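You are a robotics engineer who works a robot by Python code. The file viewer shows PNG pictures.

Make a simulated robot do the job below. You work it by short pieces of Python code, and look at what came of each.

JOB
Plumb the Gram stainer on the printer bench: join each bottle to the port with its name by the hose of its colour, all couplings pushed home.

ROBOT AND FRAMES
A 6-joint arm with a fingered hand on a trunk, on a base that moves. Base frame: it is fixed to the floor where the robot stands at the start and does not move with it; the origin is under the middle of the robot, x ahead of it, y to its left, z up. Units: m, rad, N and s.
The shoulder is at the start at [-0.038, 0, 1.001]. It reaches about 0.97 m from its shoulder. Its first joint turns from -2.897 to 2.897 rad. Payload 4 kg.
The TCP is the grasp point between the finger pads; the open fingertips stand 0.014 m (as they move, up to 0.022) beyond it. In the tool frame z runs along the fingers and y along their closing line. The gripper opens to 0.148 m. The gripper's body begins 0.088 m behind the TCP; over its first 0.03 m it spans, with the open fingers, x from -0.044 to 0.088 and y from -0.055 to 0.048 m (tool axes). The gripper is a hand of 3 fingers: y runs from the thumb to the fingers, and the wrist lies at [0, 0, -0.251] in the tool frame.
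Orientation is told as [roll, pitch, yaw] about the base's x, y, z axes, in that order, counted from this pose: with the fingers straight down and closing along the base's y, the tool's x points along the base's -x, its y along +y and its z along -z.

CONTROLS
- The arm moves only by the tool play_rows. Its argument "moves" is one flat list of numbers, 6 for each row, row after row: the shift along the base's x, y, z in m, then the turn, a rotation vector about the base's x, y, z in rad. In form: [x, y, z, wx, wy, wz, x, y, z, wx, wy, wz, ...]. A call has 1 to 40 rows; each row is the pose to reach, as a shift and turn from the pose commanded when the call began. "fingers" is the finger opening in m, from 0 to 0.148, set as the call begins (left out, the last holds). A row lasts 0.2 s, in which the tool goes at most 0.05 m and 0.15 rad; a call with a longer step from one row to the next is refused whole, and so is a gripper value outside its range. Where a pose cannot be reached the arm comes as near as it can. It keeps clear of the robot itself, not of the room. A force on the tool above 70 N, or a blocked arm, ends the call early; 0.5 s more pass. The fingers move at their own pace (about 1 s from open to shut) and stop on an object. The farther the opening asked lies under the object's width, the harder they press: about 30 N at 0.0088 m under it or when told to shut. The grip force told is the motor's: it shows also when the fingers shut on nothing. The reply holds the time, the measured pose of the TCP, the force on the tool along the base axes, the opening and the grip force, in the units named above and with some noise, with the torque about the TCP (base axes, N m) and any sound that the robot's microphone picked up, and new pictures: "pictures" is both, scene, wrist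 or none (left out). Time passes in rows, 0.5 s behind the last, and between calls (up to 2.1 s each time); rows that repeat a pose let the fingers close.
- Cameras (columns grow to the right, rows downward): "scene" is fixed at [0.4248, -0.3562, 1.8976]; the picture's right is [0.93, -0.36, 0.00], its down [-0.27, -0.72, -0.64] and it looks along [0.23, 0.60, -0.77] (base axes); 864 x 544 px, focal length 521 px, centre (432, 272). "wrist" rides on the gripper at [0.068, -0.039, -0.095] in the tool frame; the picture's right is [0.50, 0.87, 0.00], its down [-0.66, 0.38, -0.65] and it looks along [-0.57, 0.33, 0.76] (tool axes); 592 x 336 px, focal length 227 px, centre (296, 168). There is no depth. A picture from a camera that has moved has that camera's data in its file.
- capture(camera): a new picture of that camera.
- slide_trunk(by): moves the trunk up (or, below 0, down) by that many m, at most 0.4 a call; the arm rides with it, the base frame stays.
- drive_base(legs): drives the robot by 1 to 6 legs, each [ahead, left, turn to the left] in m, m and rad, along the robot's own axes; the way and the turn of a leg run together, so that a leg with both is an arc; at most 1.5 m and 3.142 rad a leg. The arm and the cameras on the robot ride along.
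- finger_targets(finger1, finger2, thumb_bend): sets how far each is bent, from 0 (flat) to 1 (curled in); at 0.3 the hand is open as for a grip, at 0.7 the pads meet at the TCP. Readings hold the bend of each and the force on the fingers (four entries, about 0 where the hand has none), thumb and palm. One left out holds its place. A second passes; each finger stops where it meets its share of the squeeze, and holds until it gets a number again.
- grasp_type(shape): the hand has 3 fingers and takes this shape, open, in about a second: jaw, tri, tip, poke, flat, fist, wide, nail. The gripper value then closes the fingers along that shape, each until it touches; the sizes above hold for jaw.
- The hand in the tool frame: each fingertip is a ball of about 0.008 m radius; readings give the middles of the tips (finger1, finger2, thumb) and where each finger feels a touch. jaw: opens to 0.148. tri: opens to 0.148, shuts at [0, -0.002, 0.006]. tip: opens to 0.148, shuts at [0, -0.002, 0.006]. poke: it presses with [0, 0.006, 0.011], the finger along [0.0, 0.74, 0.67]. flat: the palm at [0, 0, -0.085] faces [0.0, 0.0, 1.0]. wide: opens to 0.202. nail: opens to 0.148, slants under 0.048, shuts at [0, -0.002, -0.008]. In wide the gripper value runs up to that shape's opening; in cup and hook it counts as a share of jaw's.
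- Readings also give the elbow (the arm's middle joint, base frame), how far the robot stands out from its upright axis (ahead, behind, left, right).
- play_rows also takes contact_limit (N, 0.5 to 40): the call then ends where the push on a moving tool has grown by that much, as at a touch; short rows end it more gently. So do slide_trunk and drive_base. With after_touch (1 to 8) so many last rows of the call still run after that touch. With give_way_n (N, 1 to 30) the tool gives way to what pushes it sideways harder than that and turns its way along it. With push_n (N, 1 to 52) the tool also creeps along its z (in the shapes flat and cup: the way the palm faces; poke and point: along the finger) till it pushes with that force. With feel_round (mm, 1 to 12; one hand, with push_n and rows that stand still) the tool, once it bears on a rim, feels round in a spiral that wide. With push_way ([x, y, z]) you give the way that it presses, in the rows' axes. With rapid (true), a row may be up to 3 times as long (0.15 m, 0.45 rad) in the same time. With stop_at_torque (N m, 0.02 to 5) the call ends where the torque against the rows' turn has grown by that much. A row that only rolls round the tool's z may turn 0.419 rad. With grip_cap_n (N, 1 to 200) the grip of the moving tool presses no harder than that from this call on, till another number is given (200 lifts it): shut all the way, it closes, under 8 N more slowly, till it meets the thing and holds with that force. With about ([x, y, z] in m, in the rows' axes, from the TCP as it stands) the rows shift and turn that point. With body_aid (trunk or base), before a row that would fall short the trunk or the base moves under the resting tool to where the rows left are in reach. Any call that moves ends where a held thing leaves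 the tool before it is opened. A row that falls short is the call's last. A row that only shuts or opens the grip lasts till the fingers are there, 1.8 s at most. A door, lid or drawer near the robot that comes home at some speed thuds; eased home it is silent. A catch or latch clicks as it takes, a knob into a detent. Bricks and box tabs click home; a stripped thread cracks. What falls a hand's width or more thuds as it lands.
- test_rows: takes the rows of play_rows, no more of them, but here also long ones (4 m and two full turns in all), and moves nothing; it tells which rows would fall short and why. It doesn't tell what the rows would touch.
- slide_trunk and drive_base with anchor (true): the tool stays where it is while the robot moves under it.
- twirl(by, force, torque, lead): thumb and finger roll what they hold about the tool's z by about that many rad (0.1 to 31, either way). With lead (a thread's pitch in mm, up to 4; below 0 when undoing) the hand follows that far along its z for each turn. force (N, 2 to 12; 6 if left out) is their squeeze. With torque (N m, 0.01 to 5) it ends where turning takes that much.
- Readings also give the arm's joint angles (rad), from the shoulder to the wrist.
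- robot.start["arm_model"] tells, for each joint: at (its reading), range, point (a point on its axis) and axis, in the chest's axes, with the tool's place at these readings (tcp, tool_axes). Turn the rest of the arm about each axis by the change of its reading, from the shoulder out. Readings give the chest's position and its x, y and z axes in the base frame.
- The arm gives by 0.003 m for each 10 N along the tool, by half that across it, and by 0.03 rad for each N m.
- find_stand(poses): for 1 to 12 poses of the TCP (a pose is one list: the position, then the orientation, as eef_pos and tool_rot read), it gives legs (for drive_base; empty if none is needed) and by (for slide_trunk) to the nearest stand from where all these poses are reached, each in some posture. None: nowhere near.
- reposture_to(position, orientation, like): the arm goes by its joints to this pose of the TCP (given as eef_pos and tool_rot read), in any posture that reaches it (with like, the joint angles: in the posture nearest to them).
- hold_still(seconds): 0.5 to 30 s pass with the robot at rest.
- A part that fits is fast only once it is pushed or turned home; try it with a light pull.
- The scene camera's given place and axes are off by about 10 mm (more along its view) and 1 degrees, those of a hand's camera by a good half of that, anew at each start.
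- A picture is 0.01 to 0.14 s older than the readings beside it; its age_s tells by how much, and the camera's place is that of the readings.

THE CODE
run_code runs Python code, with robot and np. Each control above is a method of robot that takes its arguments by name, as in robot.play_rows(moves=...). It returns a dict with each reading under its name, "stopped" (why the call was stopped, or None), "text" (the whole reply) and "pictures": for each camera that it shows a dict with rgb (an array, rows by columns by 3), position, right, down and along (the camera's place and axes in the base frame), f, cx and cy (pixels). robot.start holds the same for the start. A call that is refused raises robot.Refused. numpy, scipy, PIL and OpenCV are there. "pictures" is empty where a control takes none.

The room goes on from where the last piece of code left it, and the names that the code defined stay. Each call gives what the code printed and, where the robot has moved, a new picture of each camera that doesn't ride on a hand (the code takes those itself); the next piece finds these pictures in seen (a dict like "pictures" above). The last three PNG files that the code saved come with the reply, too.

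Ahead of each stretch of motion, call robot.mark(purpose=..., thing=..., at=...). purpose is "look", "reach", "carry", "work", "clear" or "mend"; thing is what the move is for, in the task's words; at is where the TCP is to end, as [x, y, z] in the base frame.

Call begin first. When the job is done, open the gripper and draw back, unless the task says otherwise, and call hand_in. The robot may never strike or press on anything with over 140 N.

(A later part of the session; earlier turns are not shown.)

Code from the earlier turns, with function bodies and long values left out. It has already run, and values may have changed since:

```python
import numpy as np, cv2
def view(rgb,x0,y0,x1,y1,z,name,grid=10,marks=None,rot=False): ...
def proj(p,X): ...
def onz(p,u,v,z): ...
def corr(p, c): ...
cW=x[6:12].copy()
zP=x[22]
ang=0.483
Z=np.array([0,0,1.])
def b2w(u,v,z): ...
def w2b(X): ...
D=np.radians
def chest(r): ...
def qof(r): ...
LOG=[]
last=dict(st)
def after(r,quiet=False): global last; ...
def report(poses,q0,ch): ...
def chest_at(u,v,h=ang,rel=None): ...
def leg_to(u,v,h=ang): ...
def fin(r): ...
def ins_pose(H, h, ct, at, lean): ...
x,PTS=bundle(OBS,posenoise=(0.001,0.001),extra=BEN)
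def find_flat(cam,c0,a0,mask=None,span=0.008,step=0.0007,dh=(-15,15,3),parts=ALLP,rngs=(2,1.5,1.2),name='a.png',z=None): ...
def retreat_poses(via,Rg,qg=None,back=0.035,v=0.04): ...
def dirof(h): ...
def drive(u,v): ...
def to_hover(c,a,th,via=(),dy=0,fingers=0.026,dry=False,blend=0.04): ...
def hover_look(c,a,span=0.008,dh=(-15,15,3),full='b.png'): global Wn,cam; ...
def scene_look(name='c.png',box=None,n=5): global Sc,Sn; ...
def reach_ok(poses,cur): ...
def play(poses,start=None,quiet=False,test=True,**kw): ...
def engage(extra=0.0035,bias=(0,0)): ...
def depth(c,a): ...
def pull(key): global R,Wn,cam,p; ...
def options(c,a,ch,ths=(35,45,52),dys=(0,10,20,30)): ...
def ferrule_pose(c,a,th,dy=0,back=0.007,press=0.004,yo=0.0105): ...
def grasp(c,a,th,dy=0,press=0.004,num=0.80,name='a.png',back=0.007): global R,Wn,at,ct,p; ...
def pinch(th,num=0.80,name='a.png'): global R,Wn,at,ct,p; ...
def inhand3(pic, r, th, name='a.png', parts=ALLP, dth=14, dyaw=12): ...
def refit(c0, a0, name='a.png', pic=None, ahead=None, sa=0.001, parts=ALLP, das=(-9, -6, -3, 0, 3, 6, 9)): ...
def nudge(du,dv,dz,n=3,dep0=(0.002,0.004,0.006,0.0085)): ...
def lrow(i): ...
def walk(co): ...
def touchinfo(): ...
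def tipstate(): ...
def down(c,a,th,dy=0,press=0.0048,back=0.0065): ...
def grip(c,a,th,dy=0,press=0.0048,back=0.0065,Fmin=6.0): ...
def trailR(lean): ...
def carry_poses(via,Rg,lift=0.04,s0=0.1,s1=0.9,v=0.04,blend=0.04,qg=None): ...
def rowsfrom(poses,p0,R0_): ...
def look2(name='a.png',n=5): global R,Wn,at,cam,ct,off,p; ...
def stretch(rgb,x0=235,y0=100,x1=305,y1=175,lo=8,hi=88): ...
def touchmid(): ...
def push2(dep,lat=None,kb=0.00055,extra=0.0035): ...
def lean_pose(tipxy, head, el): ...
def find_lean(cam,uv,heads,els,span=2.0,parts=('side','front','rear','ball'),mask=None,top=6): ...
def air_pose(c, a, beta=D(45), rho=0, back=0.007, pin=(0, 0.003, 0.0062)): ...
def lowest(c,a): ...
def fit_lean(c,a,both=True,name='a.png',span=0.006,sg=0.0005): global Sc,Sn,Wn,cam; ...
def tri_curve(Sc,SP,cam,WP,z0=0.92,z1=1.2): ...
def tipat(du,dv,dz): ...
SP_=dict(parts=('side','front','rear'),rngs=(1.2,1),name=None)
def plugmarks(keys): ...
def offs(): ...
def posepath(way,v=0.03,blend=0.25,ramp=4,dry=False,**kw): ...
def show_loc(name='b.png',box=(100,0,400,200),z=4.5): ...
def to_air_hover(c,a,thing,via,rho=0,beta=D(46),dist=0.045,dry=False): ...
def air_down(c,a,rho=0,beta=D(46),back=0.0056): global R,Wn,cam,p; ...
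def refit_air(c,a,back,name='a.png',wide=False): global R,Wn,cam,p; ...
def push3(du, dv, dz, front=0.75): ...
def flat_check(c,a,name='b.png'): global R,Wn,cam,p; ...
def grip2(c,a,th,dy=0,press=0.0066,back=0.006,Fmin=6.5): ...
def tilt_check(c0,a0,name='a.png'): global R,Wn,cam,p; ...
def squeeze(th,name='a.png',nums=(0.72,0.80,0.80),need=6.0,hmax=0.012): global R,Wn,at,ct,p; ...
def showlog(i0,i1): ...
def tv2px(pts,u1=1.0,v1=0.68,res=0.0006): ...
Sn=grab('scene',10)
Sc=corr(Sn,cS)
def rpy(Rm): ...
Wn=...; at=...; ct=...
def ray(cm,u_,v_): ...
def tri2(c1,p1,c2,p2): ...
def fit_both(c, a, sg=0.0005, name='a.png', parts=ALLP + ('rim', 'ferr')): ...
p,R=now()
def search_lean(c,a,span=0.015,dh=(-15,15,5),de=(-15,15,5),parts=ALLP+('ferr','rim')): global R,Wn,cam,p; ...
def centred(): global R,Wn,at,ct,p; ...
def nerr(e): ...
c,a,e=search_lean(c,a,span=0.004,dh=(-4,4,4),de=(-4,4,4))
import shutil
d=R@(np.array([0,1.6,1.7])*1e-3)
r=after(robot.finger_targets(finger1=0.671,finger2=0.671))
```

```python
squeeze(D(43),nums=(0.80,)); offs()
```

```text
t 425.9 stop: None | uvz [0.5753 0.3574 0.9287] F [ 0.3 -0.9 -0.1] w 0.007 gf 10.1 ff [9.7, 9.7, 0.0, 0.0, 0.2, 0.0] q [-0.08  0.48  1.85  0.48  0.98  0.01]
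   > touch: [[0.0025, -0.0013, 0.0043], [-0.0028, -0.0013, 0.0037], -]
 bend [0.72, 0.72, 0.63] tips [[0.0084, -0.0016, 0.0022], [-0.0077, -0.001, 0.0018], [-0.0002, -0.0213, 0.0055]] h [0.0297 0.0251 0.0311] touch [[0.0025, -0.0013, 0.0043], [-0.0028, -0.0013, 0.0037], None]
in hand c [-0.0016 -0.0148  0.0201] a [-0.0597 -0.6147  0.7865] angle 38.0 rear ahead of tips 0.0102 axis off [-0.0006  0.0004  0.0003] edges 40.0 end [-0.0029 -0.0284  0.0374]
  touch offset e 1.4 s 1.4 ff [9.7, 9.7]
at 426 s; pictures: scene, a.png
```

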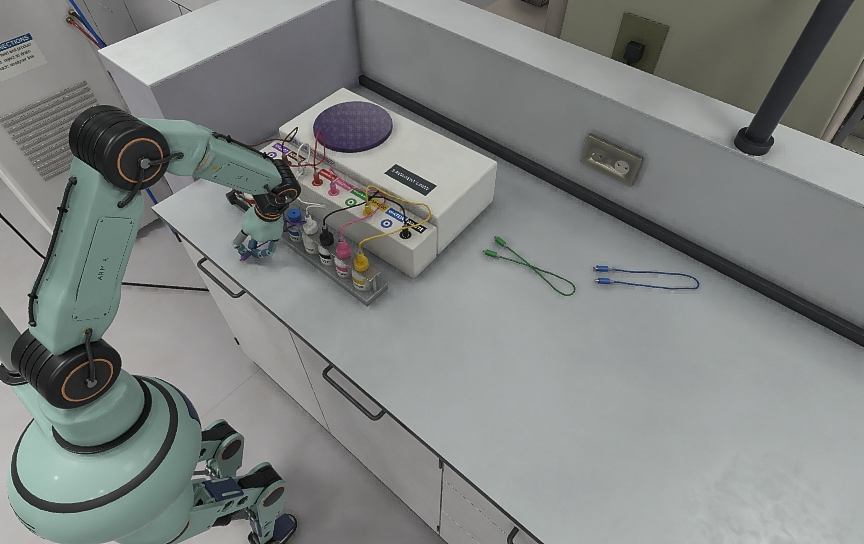

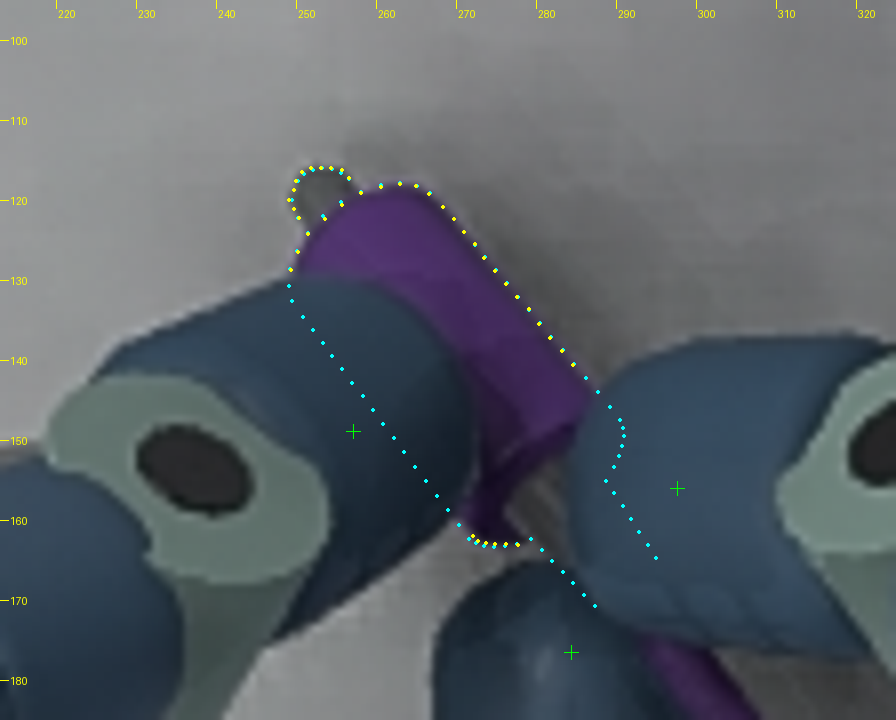

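```python
scene_look(None,n=10);view(Sn['rgb'],215,115,345,205,9,'b.png',grid=10,marks=[tuple(proj(Sc,PTS['Pviolet']))])
i_=[i for i,(r_,w_) in enumerate(LOG) if abs(r_['clock']-407.2)<0.05][0];camV=corr(LOG[i_][1],cW)
i_=[i for i,(r_,w_) in enumerate(LOG) if abs(r_['clock']-320.2)<0.05][0];camR=corr(LOG[i_][1],cW)
```

```text
at 426 s; pictures: b.png
```

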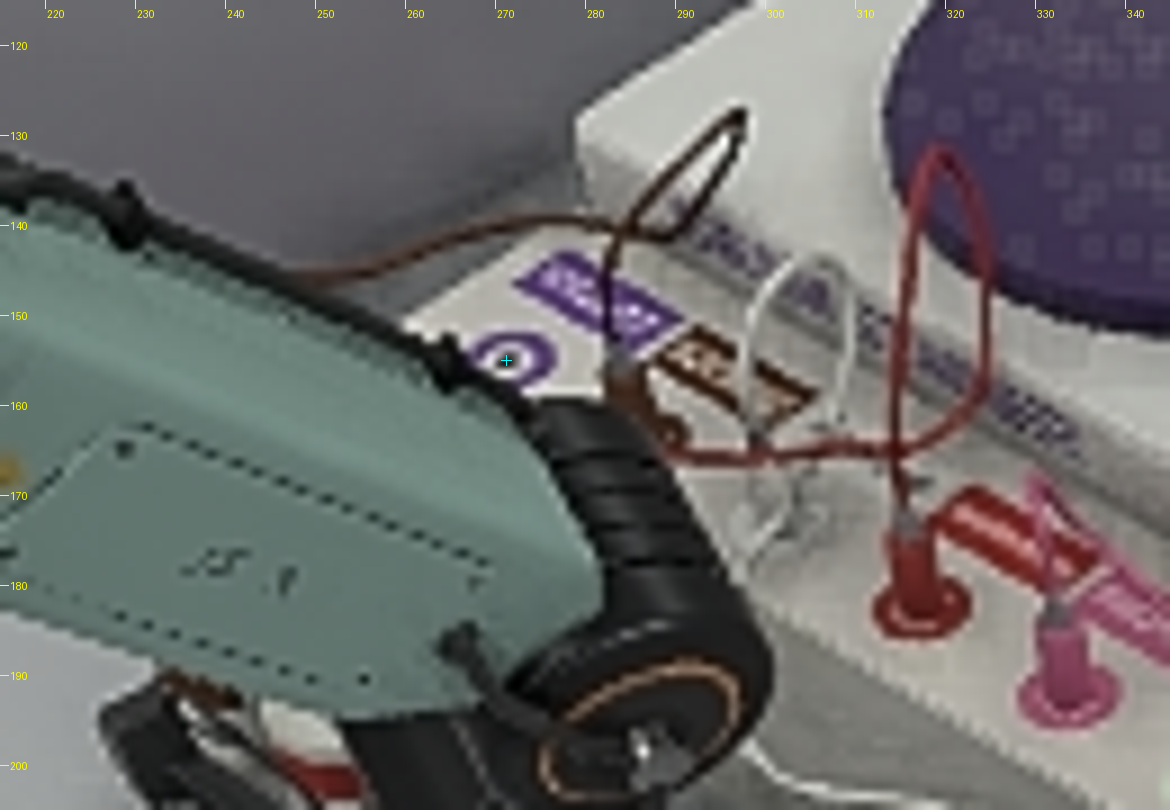

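```python
brS=np.array([(282.5,150),(283.5,142),(288,135),(293,130),(297,127.5),(296,133),(292,139),(288,141.5),(282,140),(275,139),(268,140.5),(260,143),(250,146),(236,143),(231,150)])
brW=np.array([(590,152),(640,185),(675,205),(695,208),(700,180),(688,140),(668,95),(655,50),(650,0)])/1.6
for X_,d_ in tri_curve(Sc,brS[:9],camV,brW,z0=1.0,z1=1.2): print('  brown',w2b(X_).round(3),round(d_,1))
for s_ in brS[8:]: print(s_,[w2b(onz(Sc,s_[0],s_[1],z_)).round(3)[:2].tolist() for z_ in (1.03,1.05,1.07,1.09)])
rdS=np.array([(250,166),(262,165),(275,166),(290,166),(305,165)]);rdW=np.array([(470,45),(500,65),(518,100),(526,150),(518,210)])/1.6
for X_,d_ in tri_curve(Sc,rdS,camV,rdW,z0=1.0,z1=1.2): print('  red',w2b(X_).round(3),round(d_,1))
H=PTS['Pviolet']
for lean in (165,175,186,196,205):
    Xi,Ri=ins_pose(H,0.018,ct,at,D(lean));print(lean,w2b(Xi),end=' ')
    via=[b2w(0.59,0.36,1.08),b2w(0.65,0.41,1.18),b2w(0.74,0.485,1.175),Xi+0.035*Z,Xi]
    poses,cur=carry_poses(via,Ri,lift=0.025,s0=0.05,s1=0.86,v=0.038,blend=0.04);ok,Q=report(poses[1:],qof(last),chest(last))
```

```text
brown [0.78  0.446 1.058] 0.4
  brown [0.787 0.443 1.08 ] 0.2
  brown [0.822 0.472 1.066] 0.3
  brown [0.832 0.459 1.082] 0.3
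  brown [0.831 0.437 1.101] 0.1
  brown [0.846 0.471 1.059] 0.2
  brown [0.845 0.495 1.029] 0.2
  brown [0.798 0.44  1.076] 0.4
  brown [0.81  0.487 1.051] 0.3
[282. 140.] [[0.825, 0.512], [0.811, 0.488], [0.797, 0.464], [0.783, 0.44]]
[275. 139.] [[0.816, 0.529], [0.802, 0.505], [0.788, 0.481], [0.774, 0.457]]
[268.  140.5] [[0.8, 0.538], [0.786, 0.514], [0.773, 0.489], [0.759, 0.465]]
[260. 143.] [[0.78, 0.546], [0.767, 0.521], [0.754, 0.497], [0.741, 0.472]]
[250. 146.] [[0.755, 0.556], [0.743, 0.531], [0.73, 0.506], [0.718, 0.481]]
[236. 143.] [[0.739, 0.593], [0.727, 0.568], [0.715, 0.542], [0.703, 0.517]]
[231. 150.] [[0.713, 0.58], [0.702, 0.554], [0.69, 0.529], [0.679, 0.504]]
  red [0.696 0.473 1.046] 0.5
  red [0.717 0.451 1.048] 0.1
  red [0.741 0.435 1.038] 0.1
  red [0.779 0.43  1.016] 0.7
  red [0.816 0.419 1.002] 4.6
165 [0.777  0.5036 1.0788] rows 15 err 0.0000 margin [2.24 1.52 0.7  2.03 0.98 1.54] min|j6| 0.81 maxstep 0.18 clear 0.030 (part 8,row 0) qend [-0.61  0.51  1.42 -0.83  0.81  1.46]
175 [0.7769 0.5035 1.0788] rows 15 err 0.0000 margin [2.28 1.49 0.69 2.06 0.98 1.71] min|j6| 0.66 maxstep 0.17 clear 0.030 (part 8,row 0) qend [-0.58  0.46  1.5  -0.8   0.66  1.29]
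186 [0.7769 0.5033 1.0788] rows 16 err 0.0000 margin [2.33 1.46 0.67 2.17 0.98 1.98] min|j6| 0.51 maxstep 0.14 clear 0.030 (part 8,row 0) qend [-0.53  0.42  1.57 -0.69  0.51  1.02]
196 [0.7769 0.5032 1.0788] rows 16 err 0.0000 margin [2.38 1.44 0.65 2.4  0.98 2.35] min|j6| 0.40 maxstep 0.12 clear 0.030 (part 8,row 0) qend [-0.48  0.39  1.6  -0.46  0.4   0.65]
205 [0.7769 0.5031 1.0788] rows 16 err 0.0000 margin [2.43 1.43 0.63 2.4  0.98 2.82] min|j6| 0.36 maxstep 0.11 clear 0.030 (part 8,row 0) qend [-0.43  0.39  1.61 -0.13  0.36  0.18]
at 426 s; pictures: none, as the robot has not moved
```

```python
Xi,Ri=ins_pose(H+b2w(0,-0.015,0),0.012,ct,at,D(188))
via=[b2w(0.59,0.36,1.08),b2w(0.65,0.40,1.18),b2w(0.745,0.475,1.175),Xi+0.05*Z,Xi]
poses,cur=carry_poses(via,Ri,lift=0.025,s0=0.05,s1=0.84,v=0.038,blend=0.04);ok,Q=report(poses[1:],qof(last),chest(last))
if ok:
    robot.mark(purpose='carry',thing='free violet coupling to the VIOLET port',at=Xi.tolist())
    r=play(poses,start=cur);fin(r);offs()
    look2();view(Wn['rgb'],0,0,592,336,1.6,'b.png',grid=40)
```

```text
rows 16 err 0.0000 margin [2.36 1.44 0.66 2.2  0.98 2.05] min|j6| 0.45 maxstep 0.15 clear 0.030 (part 8,row 0) qend [-0.49  0.4   1.61 -0.66  0.45  0.95]
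t 430.0 stop: None | uvz [0.7766 0.4882 1.0737] F [-0.7 -0.7  0.7] w 0.0073 gf 9.0 ff [9.5, 9.0, 0.0, 0.1, 0.0, 0.1] q [-0.49  0.4   1.61 -0.66  0.45  0.95]
   > touch: [[0.0026, -0.0012, 0.0033], [-0.0029, -0.0016, 0.0039], -]
 bend [0.72, 0.72, 0.63] tips [[0.0084, -0.0016, 0.0022], [-0.0077, -0.001, 0.0018], [-0.0002, -0.0213, 0.0055]] h [0.1715 0.1712 0.1562] touch [[0.0026, -0.0012, 0.0033], [-0.0029, -0.0016, 0.0039], None]
  touch offset e 1.1 s 1.2 ff [9.5, 9.0]
locate: shift [ 1.1 -2.9 -1.6] rot [ 0.4  0.2 -0.4] edges 150 med err 0.17
in hand c [-0.0007 -0.0144  0.0207] a [-0.0217 -0.6242  0.781 ] angle 38.6 rear ahead of tips 0.0103 pivot moved [0.1 0.7 0.7] score 30.0
end-H [  1.15 -16.3   11.13] axis [-0.014  0.036 -0.999]
at 430 s; pictures: scene, a.png, b.png
```

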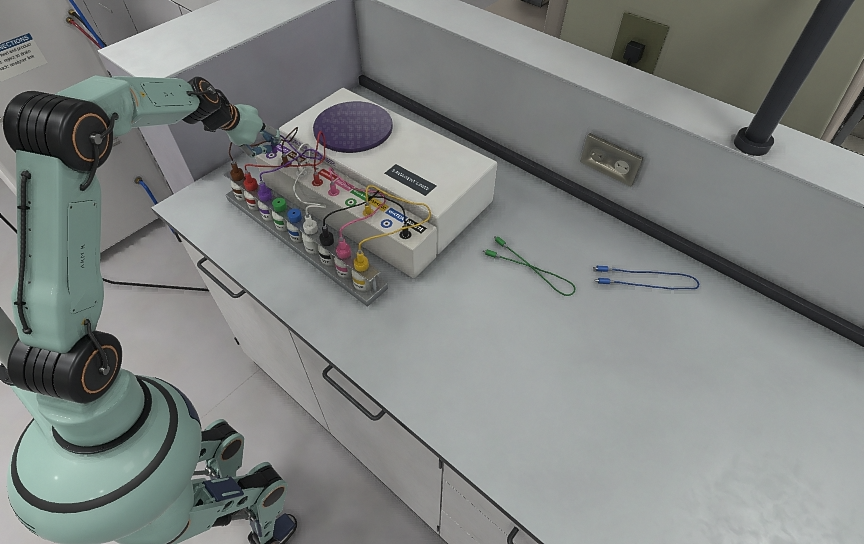

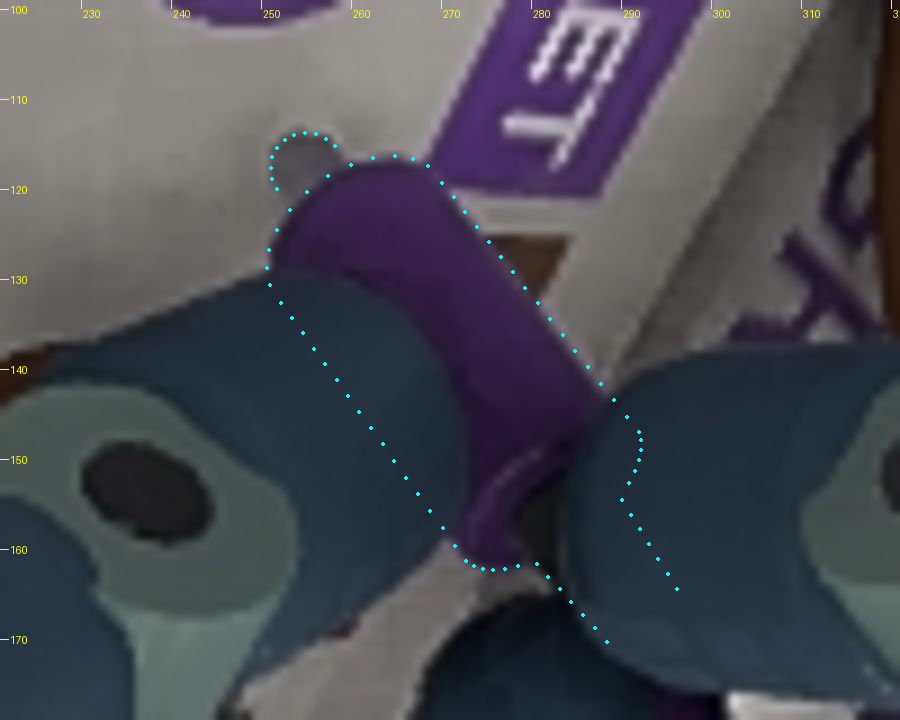

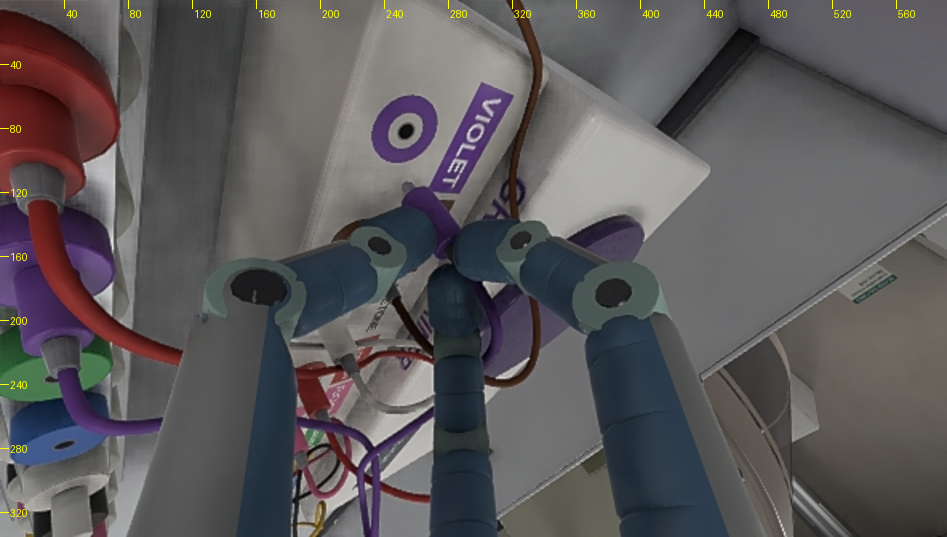

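```python
robot.mark(purpose='work',thing='push the violet coupling home in the VIOLET port',at=(p+b2w(0,0.016,-0.025)).tolist())
c,a=engage(); touchinfo(); offs()
```

```text
t 431.7 stop: None | uvz [0.7743 0.5056 1.0585] F [ 0.4 -1.1  5.8] w 0.0082 gf 11.3 ff [11.6, 11.1, 0.0, 0.0, 0.0, 0.0] q [-0.54  0.44  1.6  -0.8   0.47  1.09]
   > touch: [[0.0022, 0.0001, 0.0043], [-0.0032, -0.0002, 0.0039], -]
 bend [0.72, 0.72, 0.63] tips [[0.0076, -0.0005, 0.0011], [-0.0077, 0.0001, 0.002], [-0.0002, -0.0213, 0.0055]] h [0.1575 0.1568 0.1409] touch [[0.0022, 0.0001, 0.0043], [-0.0032, -0.0002, 0.0039], None]
locate: shift [ 1.1 -2.1 -0.6] rot [ 0.2  0.1 -1.4] edges 144 med err 0.18
in socket: end-H [-0.1   0.02 -2.21] axis [ 0.008 -0.007 -1.   ] by tips [ 0.031 -0.006 -1.   ] tips height 0.0427 score 22.1
  tips [-1.4  0.3 42.7] touch [ 0.4 -0.  40.8] F [ 0.4 -1.1  5.8] torque about hole [ 0.011  0.041 -0.008]
  touch offset e 1.9 s 1.7 ff [11.6, 11.1]
at 432 s; pictures: scene, a.png
```

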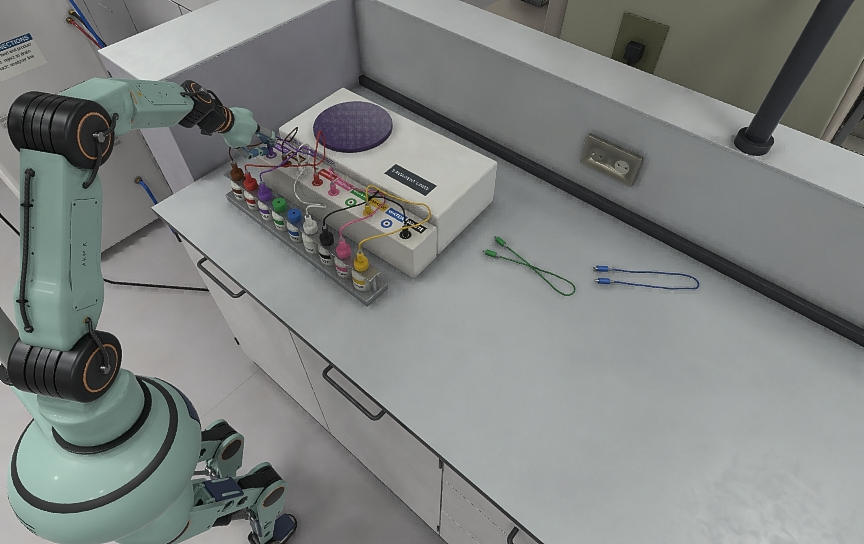

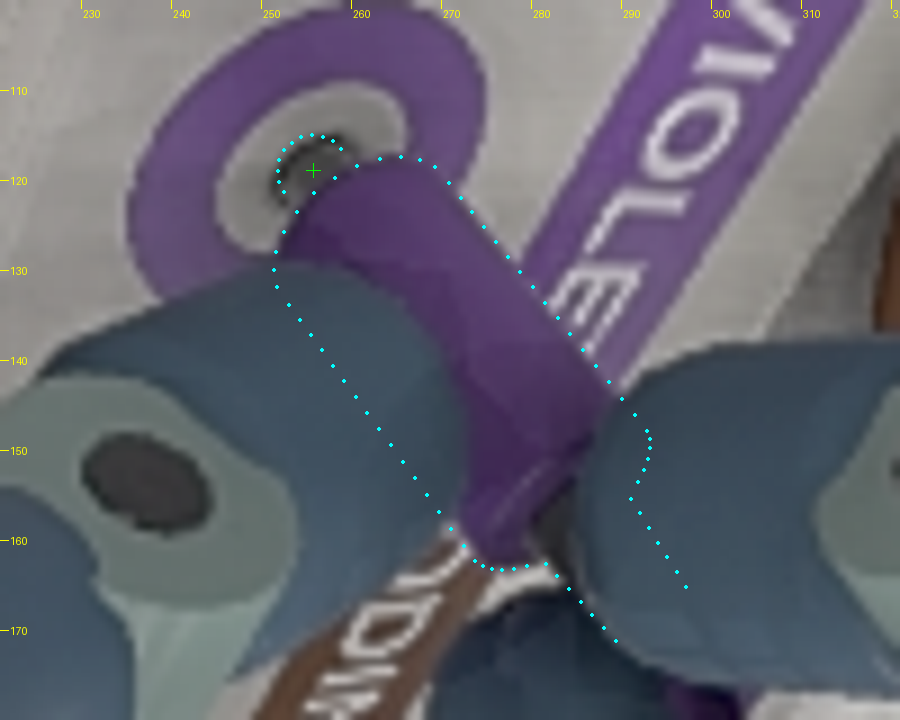

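```python
s,c,a=push3(-3.3,0.6,-15.5,front=0.8);offs();print(s)
```

```text
t 433.2 stop: None | uvz [0.7696 0.5066 1.0496] F [-2.4 -1.2 18.3] w 0.0102 gf 15.3 ff [14.1, 15.6, 0.0, 0.0, 0.0, 0.0] q [-0.54  0.44  1.62 -0.86  0.45  1.16]
   > touch: [[0.0034, 0.0035, 0.0047], [-0.0031, 0.0023, 0.005], -]
   > heard: snap
 bend [0.71, 0.71, 0.63] tips [[0.0084, 0.0019, 0.0027], [-0.0069, 0.0025, 0.0025], [-0.0002, -0.0213, 0.0055]] h [0.149  0.1491 0.1319] touch [[0.0034, 0.0035, 0.0047], [-0.0031, 0.0023, 0.005], None]
locate: shift [ 0.7 -1.5 -0.4] rot [ 1.2 -0.8 -2.2] edges 145 med err 0.28
in socket: end-H [ 0.52  0.05 -8.33] axis [ 0.084 -0.061 -0.995] by tips [ 0.108 -0.076 -0.991] tips height 0.0348 score 24.9
  tips [-4.   2.8 34.8] touch [-2.   2.4 33.5] F [-2.4 -1.2 18.3] torque about hole [ 0.07  -0.028 -0.007]
  touch offset e 2.1 s 1.1 ff [14.1, 15.6]
True
at 433 s; pictures: scene, a.png
```

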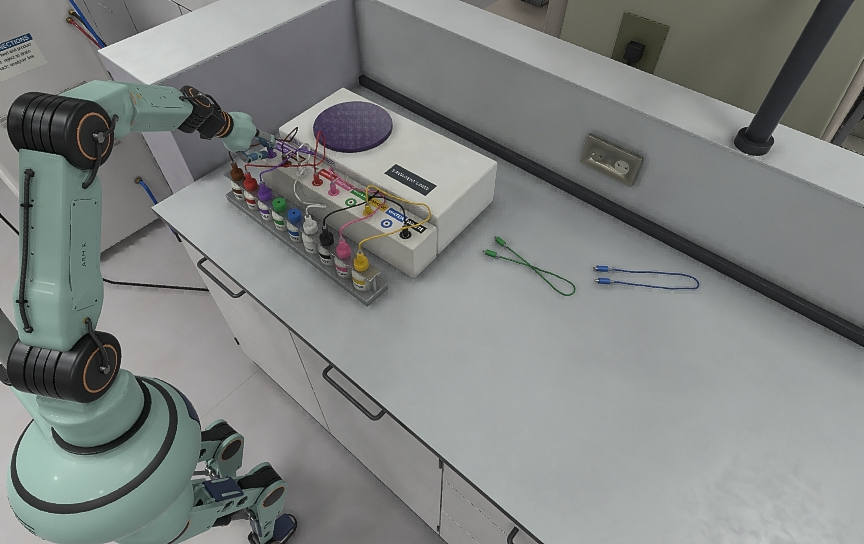

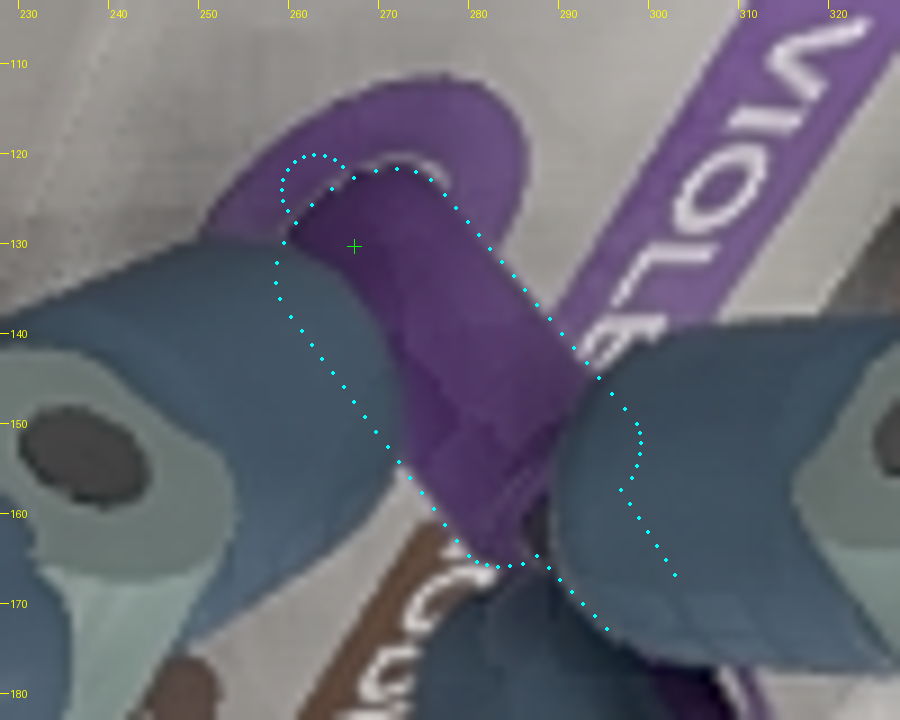

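```python
pull('Pviolet');offs()
scene_look('c.png',dict(u0=0.85,u1=1.25,v0=-0.58,v1=0.05,res=0.0005),n=10)
view(Sn['rgb'],475,228,585,303,11,'b.png',grid=10)
```

```text
t 434.5 stop: None | uvz [0.7746 0.5066 1.0557] F [-1.1  0.1 -6.6] w 0.0066 gf 7.7 ff [8.0, 7.1, 0.0, 0.1, 0.3, 0.0] q [-0.54  0.44  1.6  -0.8   0.47  1.1 ]
   > touch: [[0.0037, -0.0019, 0.0039], [-0.0031, -0.0015, 0.0053], -]
 bend [0.72, 0.72, 0.63] tips [[0.0075, -0.0019, 0.0015], [-0.0067, -0.0024, 0.0022], [0.0001, -0.0213, 0.0057]] h [0.1535 0.1523 0.138 ] touch [[0.0037, -0.0019, 0.0039], [-0.0031, -0.0015, 0.0053], None]
locate: shift [ 0.5 -2.5 -1.1] rot [ 1.  -0.1 -2. ] edges 128 med err 0.26
  touch offset e 2.3 s 1.6 ff [8.0, 7.1]
at 434 s; pictures: scene, a.png, c.png, b.png
```

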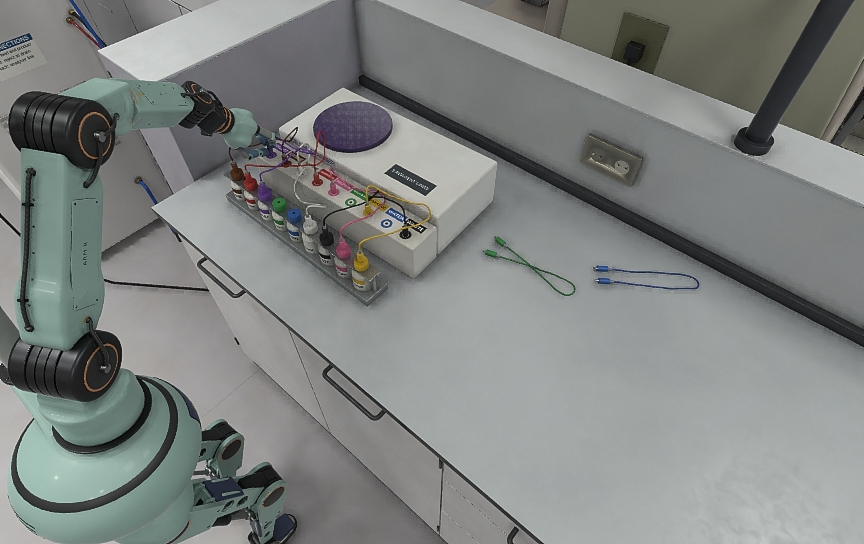

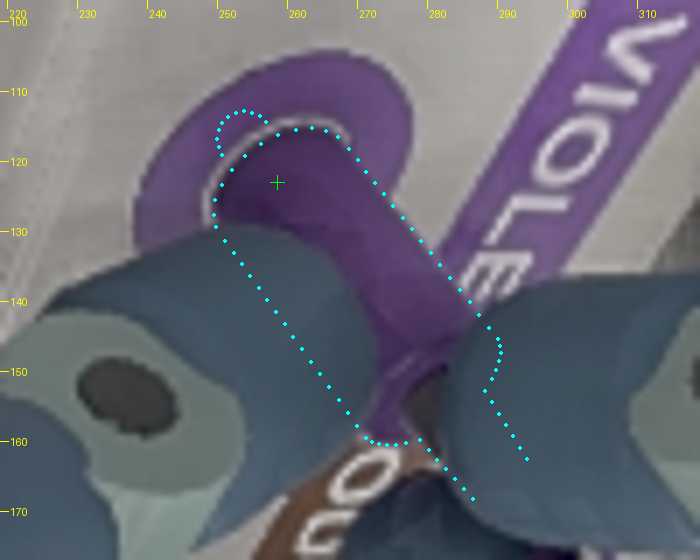

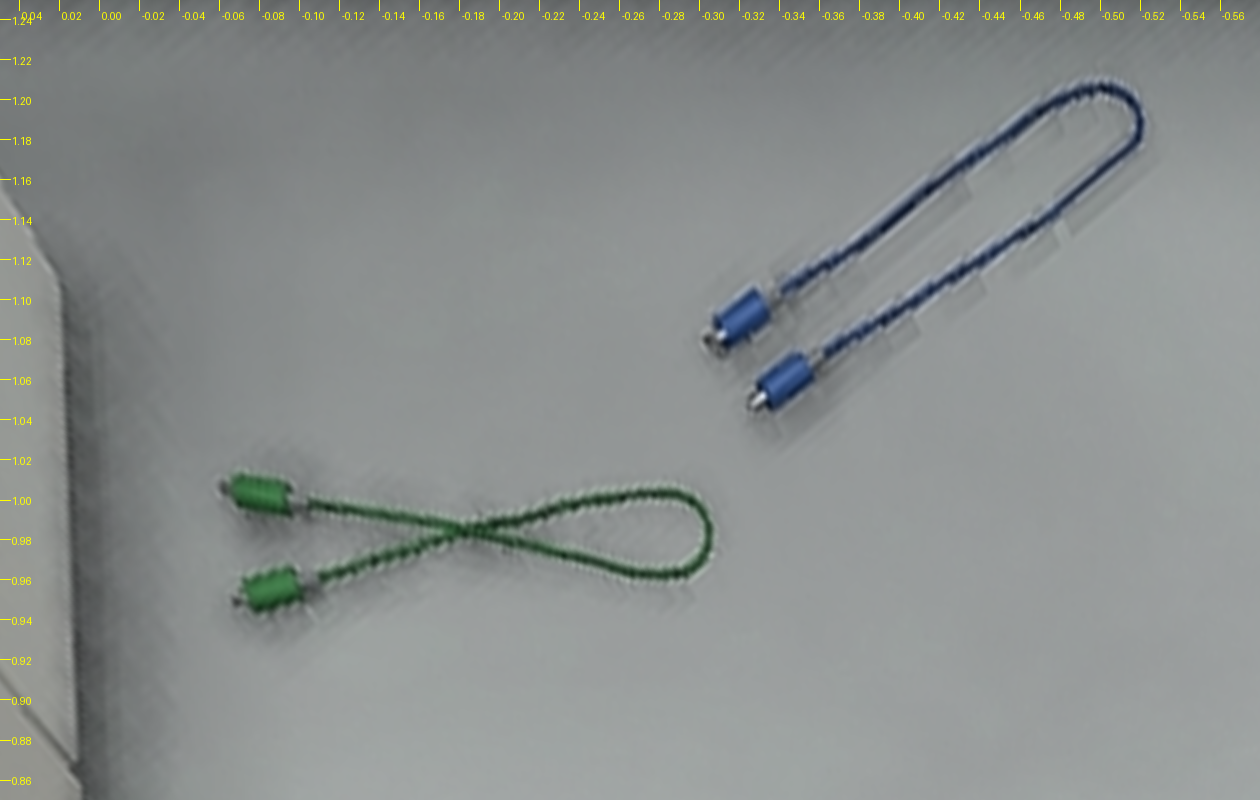

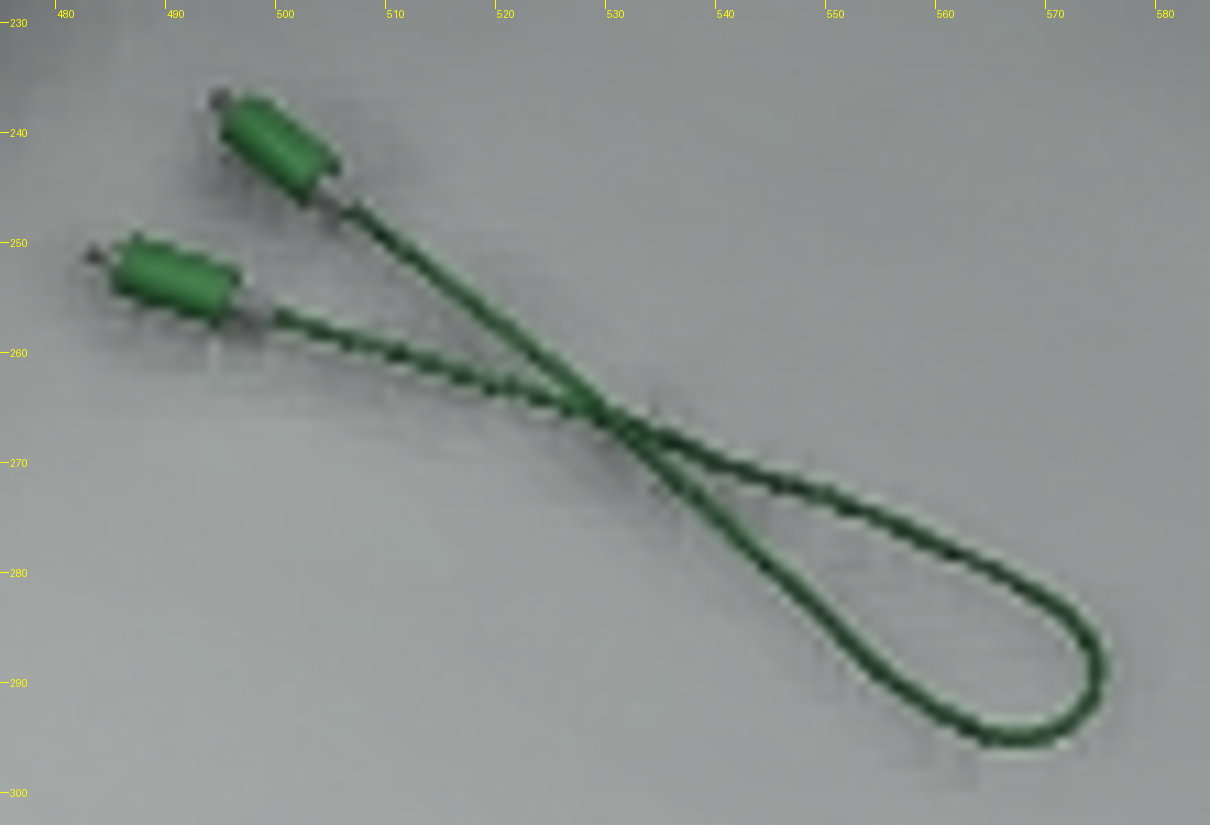

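```python
cg,ag=find_flat(Sc,b2w(1.003,-0.080,zP),dirof(82),span=0.006,dh=(-12,12,3),**SP_)
cg1,ag1=find_flat(Sc,b2w(0.955,-0.086,zP),dirof(104),span=0.006,dh=(-12,12,3),**SP_)
for (bu,bv) in [(0.27,-0.27),(0.29,-0.27),(0.31,-0.27)]:
    ch=chest_at(bu,bv);print('base',bu,bv);options(cg,ag,ch,ths=(45,),dys=(0,-4,-8))
for px in ((287,478),(243,440),(298,522),(203,440),(200,410)):
    print(px,[ (z_,(w2b(onz(Sc,px[0],px[1],z_))-[0.177,0.2204,0]).round(3)[:2].tolist()) for z_ in (0.05,0.4,0.8)])
view(Sn['rgb'],120,370,340,544,5,'b.png',grid=20)
```

```text
flat: uvz [ 1.0025 -0.0818  0.9068] head 79.7 tilt 0.00 score 55/56
flat: uvz [ 0.9553 -0.0866  0.9068] head 105.3 tilt -0.00 score 53/56
base 0.27 -0.27
45 0 (array([0.02, 1.29, 0.36, 0.81, 1.3 , 1.53]), array([0.015, 9.   ])) [0.049 9.   ]
45 -4 (array([0.01, 1.17, 0.61, 0.85, 1.16, 1.48]), array([0.015, 9.   ])) [0.049 9.   ]
45 -8 (array([0.01, 1.1 , 0.75, 0.88, 1.06, 1.46]), array([0.015, 9.   ])) [0.049 9.   ]
base 0.29 -0.27
45 0 (array([0.02, 1.12, 0.71, 0.86, 1.18, 1.39]), array([0.015, 9.   ])) [0.049 8.   ]
45 -4 (array([0.01, 1.07, 0.83, 0.89, 1.09, 1.38]), array([0.015, 8.   ])) [0.049 9.   ]
45 -8 (array([0.01, 1.02, 0.93, 0.93, 1.  , 1.38]), array([0.015, 9.   ])) [0.049 9.   ]
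base 0.31 -0.27
45 0 (array([0.02, 1.03, 0.9 , 0.89, 1.11, 1.3 ]), array([0.015, 9.   ])) [0.049 9.   ]
45 -4 (array([0.02, 0.99, 0.99, 0.93, 1.03, 1.3 ]), array([0.015, 9.   ])) [0.049 9.   ]
45 -8 (array([0.01, 0.95, 1.07, 0.97, 0.96, 1.3 ]), array([0.015, 9.   ])) [0.049 9.   ]
(287, 478) [(0.05, [0.147, 0.001]), (0.4, [0.128, -0.139]), (0.8, [0.105, -0.297])]
(243, 440) [(0.05, [0.132, 0.224]), (0.4, [0.115, 0.042]), (0.8, [0.096, -0.165])]
(298, 522) [(0.05, [0.079, -0.135]), (0.4, [0.073, -0.248]), (0.8, [0.065, -0.378])]
(203, 440) [(0.05, [0.04, 0.333]), (0.4, [0.04, 0.131]), (0.8, [0.041, -0.1])]
(200, 410) [(0.05, [0.099, 0.438]), (0.4, [0.089, 0.216]), (0.8, [0.077, -0.038])]
at 434 s; pictures: b.png
```

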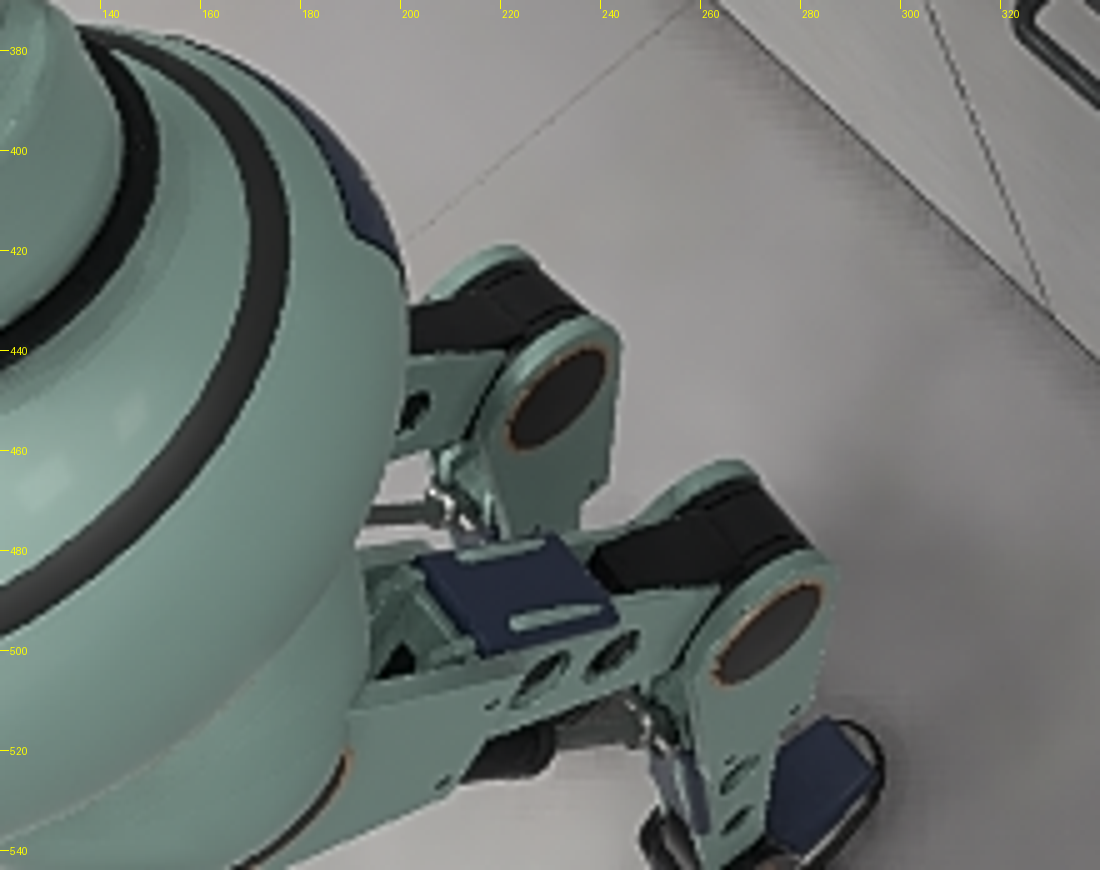

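```python
TH,DY=D(45),D(-2)
Xg,Rg=ferrule_pose(cg,ag,TH,DY)
poses=retreat_poses([b2w(0.69,0.475,1.19),b2w(0.71,0.41,1.25),b2w(0.775,0.33,1.245)],Rg,back=0.04);ok,Q=report(poses[3:],qof(last),chest(last))
print(ok,reach_ok(poses,(p,R)),leg_to(0.295,-0.27))
if ok:
    robot.mark(purpose='reach',thing='coupling of the green hose',at=Xg.tolist())
    r=play(poses,start=(p,R),fingers=0.026)
    if not r['stopped']:
        t0=r['clock'];r=drive(0.295,-0.27);print('dt',r['clock']-t0,w2b(np.r_[r['robot x, y, heading'][:2],0]),r['robot x, y, heading'][2]-ang)
        if not r['stopped']:
            r=to_hover(cg,ag,TH,dy=DY);c,a=hover_look(cg,ag,span=0.01)
```

```text
rows 20 err 0.0000 margin [2.28 1.6  0.85 2.06 0.55 1.41] min|j6| 0.51 maxstep 0.14 clear 0.048 (part 10,row 0) qend [0.13 0.46 1.03 0.81 1.46 1.59]
True True [0.11222325071350778, -0.4919650767545518, 0.0]
t 439.4 stop: None | uvz [0.7728 0.333  1.2467] F [-0.4  0.1 -0.3] w 0.026 gf 0.1 ff [0.1, 0.1, 0.0, 0.0, 0.1, 0.0] q [0.12 0.46 1.01 0.8  1.48 1.61]
t 447.5 stop: stopped in leg 1: the robot was blocked (the scanner: something stands in the base's way); the commanded pose is now the measured one | uvz [ 0.8694 -0.0778  1.2476] F [-1.2 -0.4  0.1] w 0.026 gf 0.0 ff [0.1, 0.0, 0.0, 0.0, 0.2, 0.1] q [0.12 0.46 1.01 0.8  1.47 1.61]
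dt 8.100000000000023 [ 0.2719 -0.1871  0.    ] 0.006000000000000005
at 447 s; pictures: scene
```

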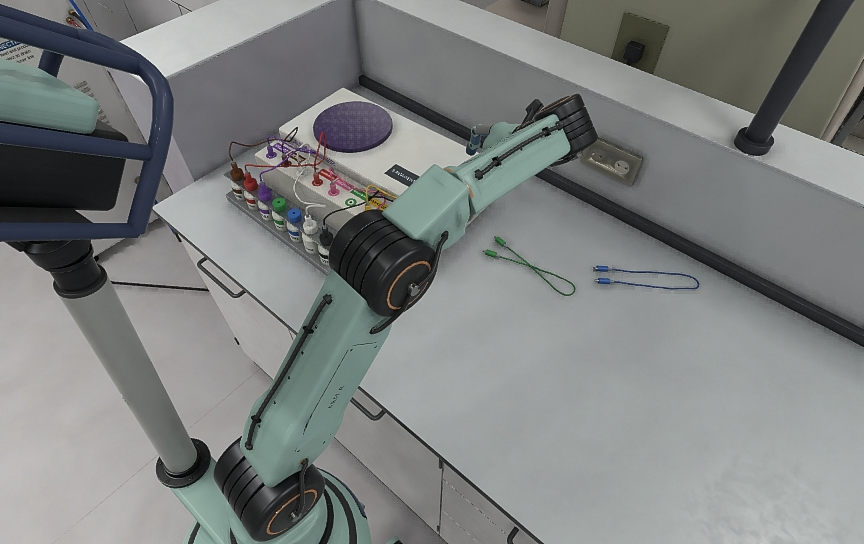

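```python
print([l for l in last['text'].split('\n') if 'heard' in l or 'stop' in l or 'block' in l])
options(cg,ag,chest(last),ths=(45,43),dys=(0,-4,-7,-10))
```

```text
['stops so far: 1', "stopped in leg 1: the robot was blocked (the scanner: something stands in the base's way); the commanded pose is now the measured one"]
45 0 None None
45 -4 (array([0.13, 1.2 , 0.56, 0.85, 1.26, 1.42]), array([0.015, 9.   ])) [0.049 9.   ]
45 -7 (array([0.13, 1.14, 0.68, 0.87, 1.18, 1.4 ]), array([0.015, 9.   ])) [0.049 9.   ]
45 -10 (array([0.13, 1.09, 0.78, 0.9 , 1.11, 1.4 ]), array([0.015, 9.   ])) [0.049 9.   ]
43 0 None None
43 -4 (array([0.14, 1.2 , 0.56, 0.89, 1.26, 1.39]), array([0.013, 9.   ])) [0.047 9.   ]
43 -7 (array([0.14, 1.14, 0.69, 0.91, 1.18, 1.37]), array([0.013, 9.   ])) [0.047 9.   ]
43 -10 (array([0.14, 1.09, 0.79, 0.94, 1.11, 1.36]), array([0.013, 9.   ])) [0.047 9.   ]
at 447 s; pictures: none, as the robot has not moved
```

```python
TH,DY=D(45),D(-5)
r=to_hover(cg,ag,TH,dy=DY);c,a=hover_look(cg,ag,span=0.01);options(c,a,chest(last),ths=(45,),dys=(-3,-5,-7))
```

```text
rows 12 err 0.0000 margin [2.68 0.88 0.57 2.01 0.54 1.4 ] min|j6| 1.23 maxstep 0.08 clear 0.015 (part 9,row 11) qend [0.13 1.18 0.6  0.86 1.23 1.41]
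t 450.1 stop: None | uvz [ 0.9918 -0.1299  0.9502] F [0.3 0.8 0.2] w 0.0259 gf 0.1 ff [0.0, 0.1, 0.0, 0.0, 0.1, 0.0] q [0.17 1.1  0.65 0.85 1.27 1.41]
flat: uvz [ 1.0024 -0.079   0.9066] head 80.0 tilt -0.01 score 60/67
45 -3 (array([0.13, 1.23, 0.49, 0.84, 1.3 , 1.43]), array([0.015, 8.   ])) [0.049 8.   ]
45 -5 (array([0.13, 1.18, 0.59, 0.85, 1.24, 1.42]), array([0.015, 8.   ])) [0.049 8.   ]
45 -7 (array([0.13, 1.14, 0.68, 0.87, 1.18, 1.41]), array([0.015, 8.   ])) [0.049 8.   ]
at 450 s; pictures: scene, a.png, b.png
```

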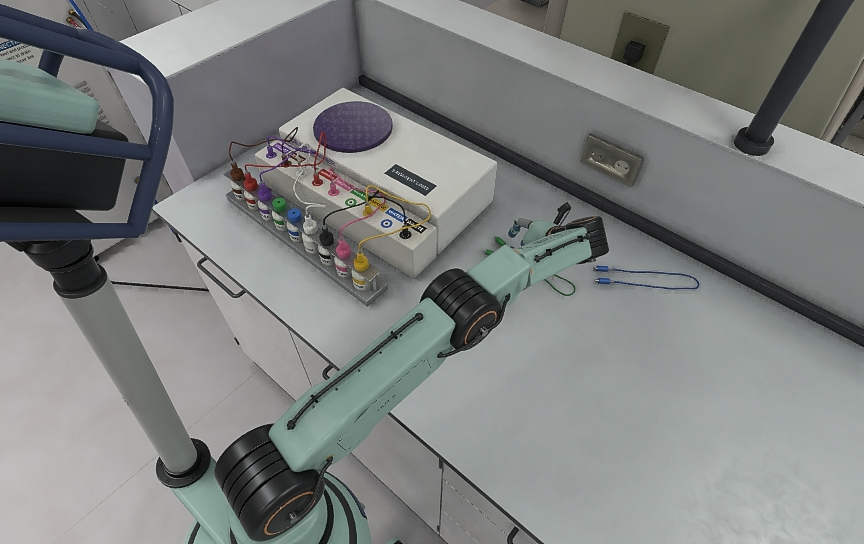

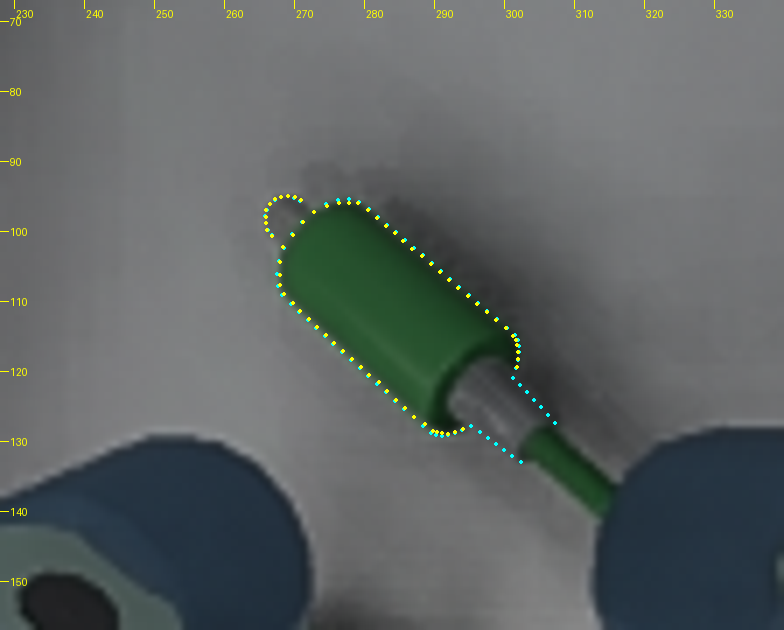

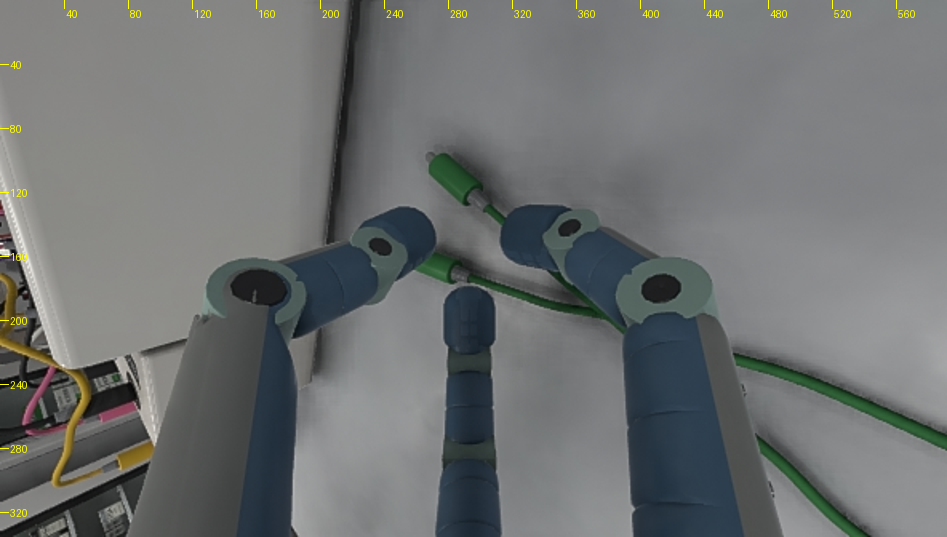

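```python
ok=grip2(c,a,TH,DY,press=0.0067,back=0.0063);print(ok)
```

```text
t 451.6 stop: None | uvz [ 0.9975 -0.1009  0.9175] F [-1.2 -2.1  6. ] w 0.0258 gf 0.0 ff [2.9, 2.9, 0.0, 0.0, 0.1, 0.0] q [0.13 1.19 0.57 0.85 1.25 1.43]
   > touch: [[0.017, 0.0134, 0.0128], [-0.0183, 0.0119, 0.0112], -]
 bend [0.64, 0.64, 0.63] tips [[0.0178, 0.008, 0.0054], [-0.0177, 0.0082, 0.0049], [0.0001, -0.0213, 0.0057]] h [0.008  0.0083 0.0286] touch [[0.017, 0.0134, 0.0128], [-0.0183, 0.0119, 0.0112], None]
flat: uvz [ 1.0014 -0.077   0.9067] head 80.5 tilt 0.00 score 46/67
  shoulder ahead of tips 13.9 mm, lateral -0.1 mm
CHECK place
False
at 452 s; pictures: scene, b.png
```

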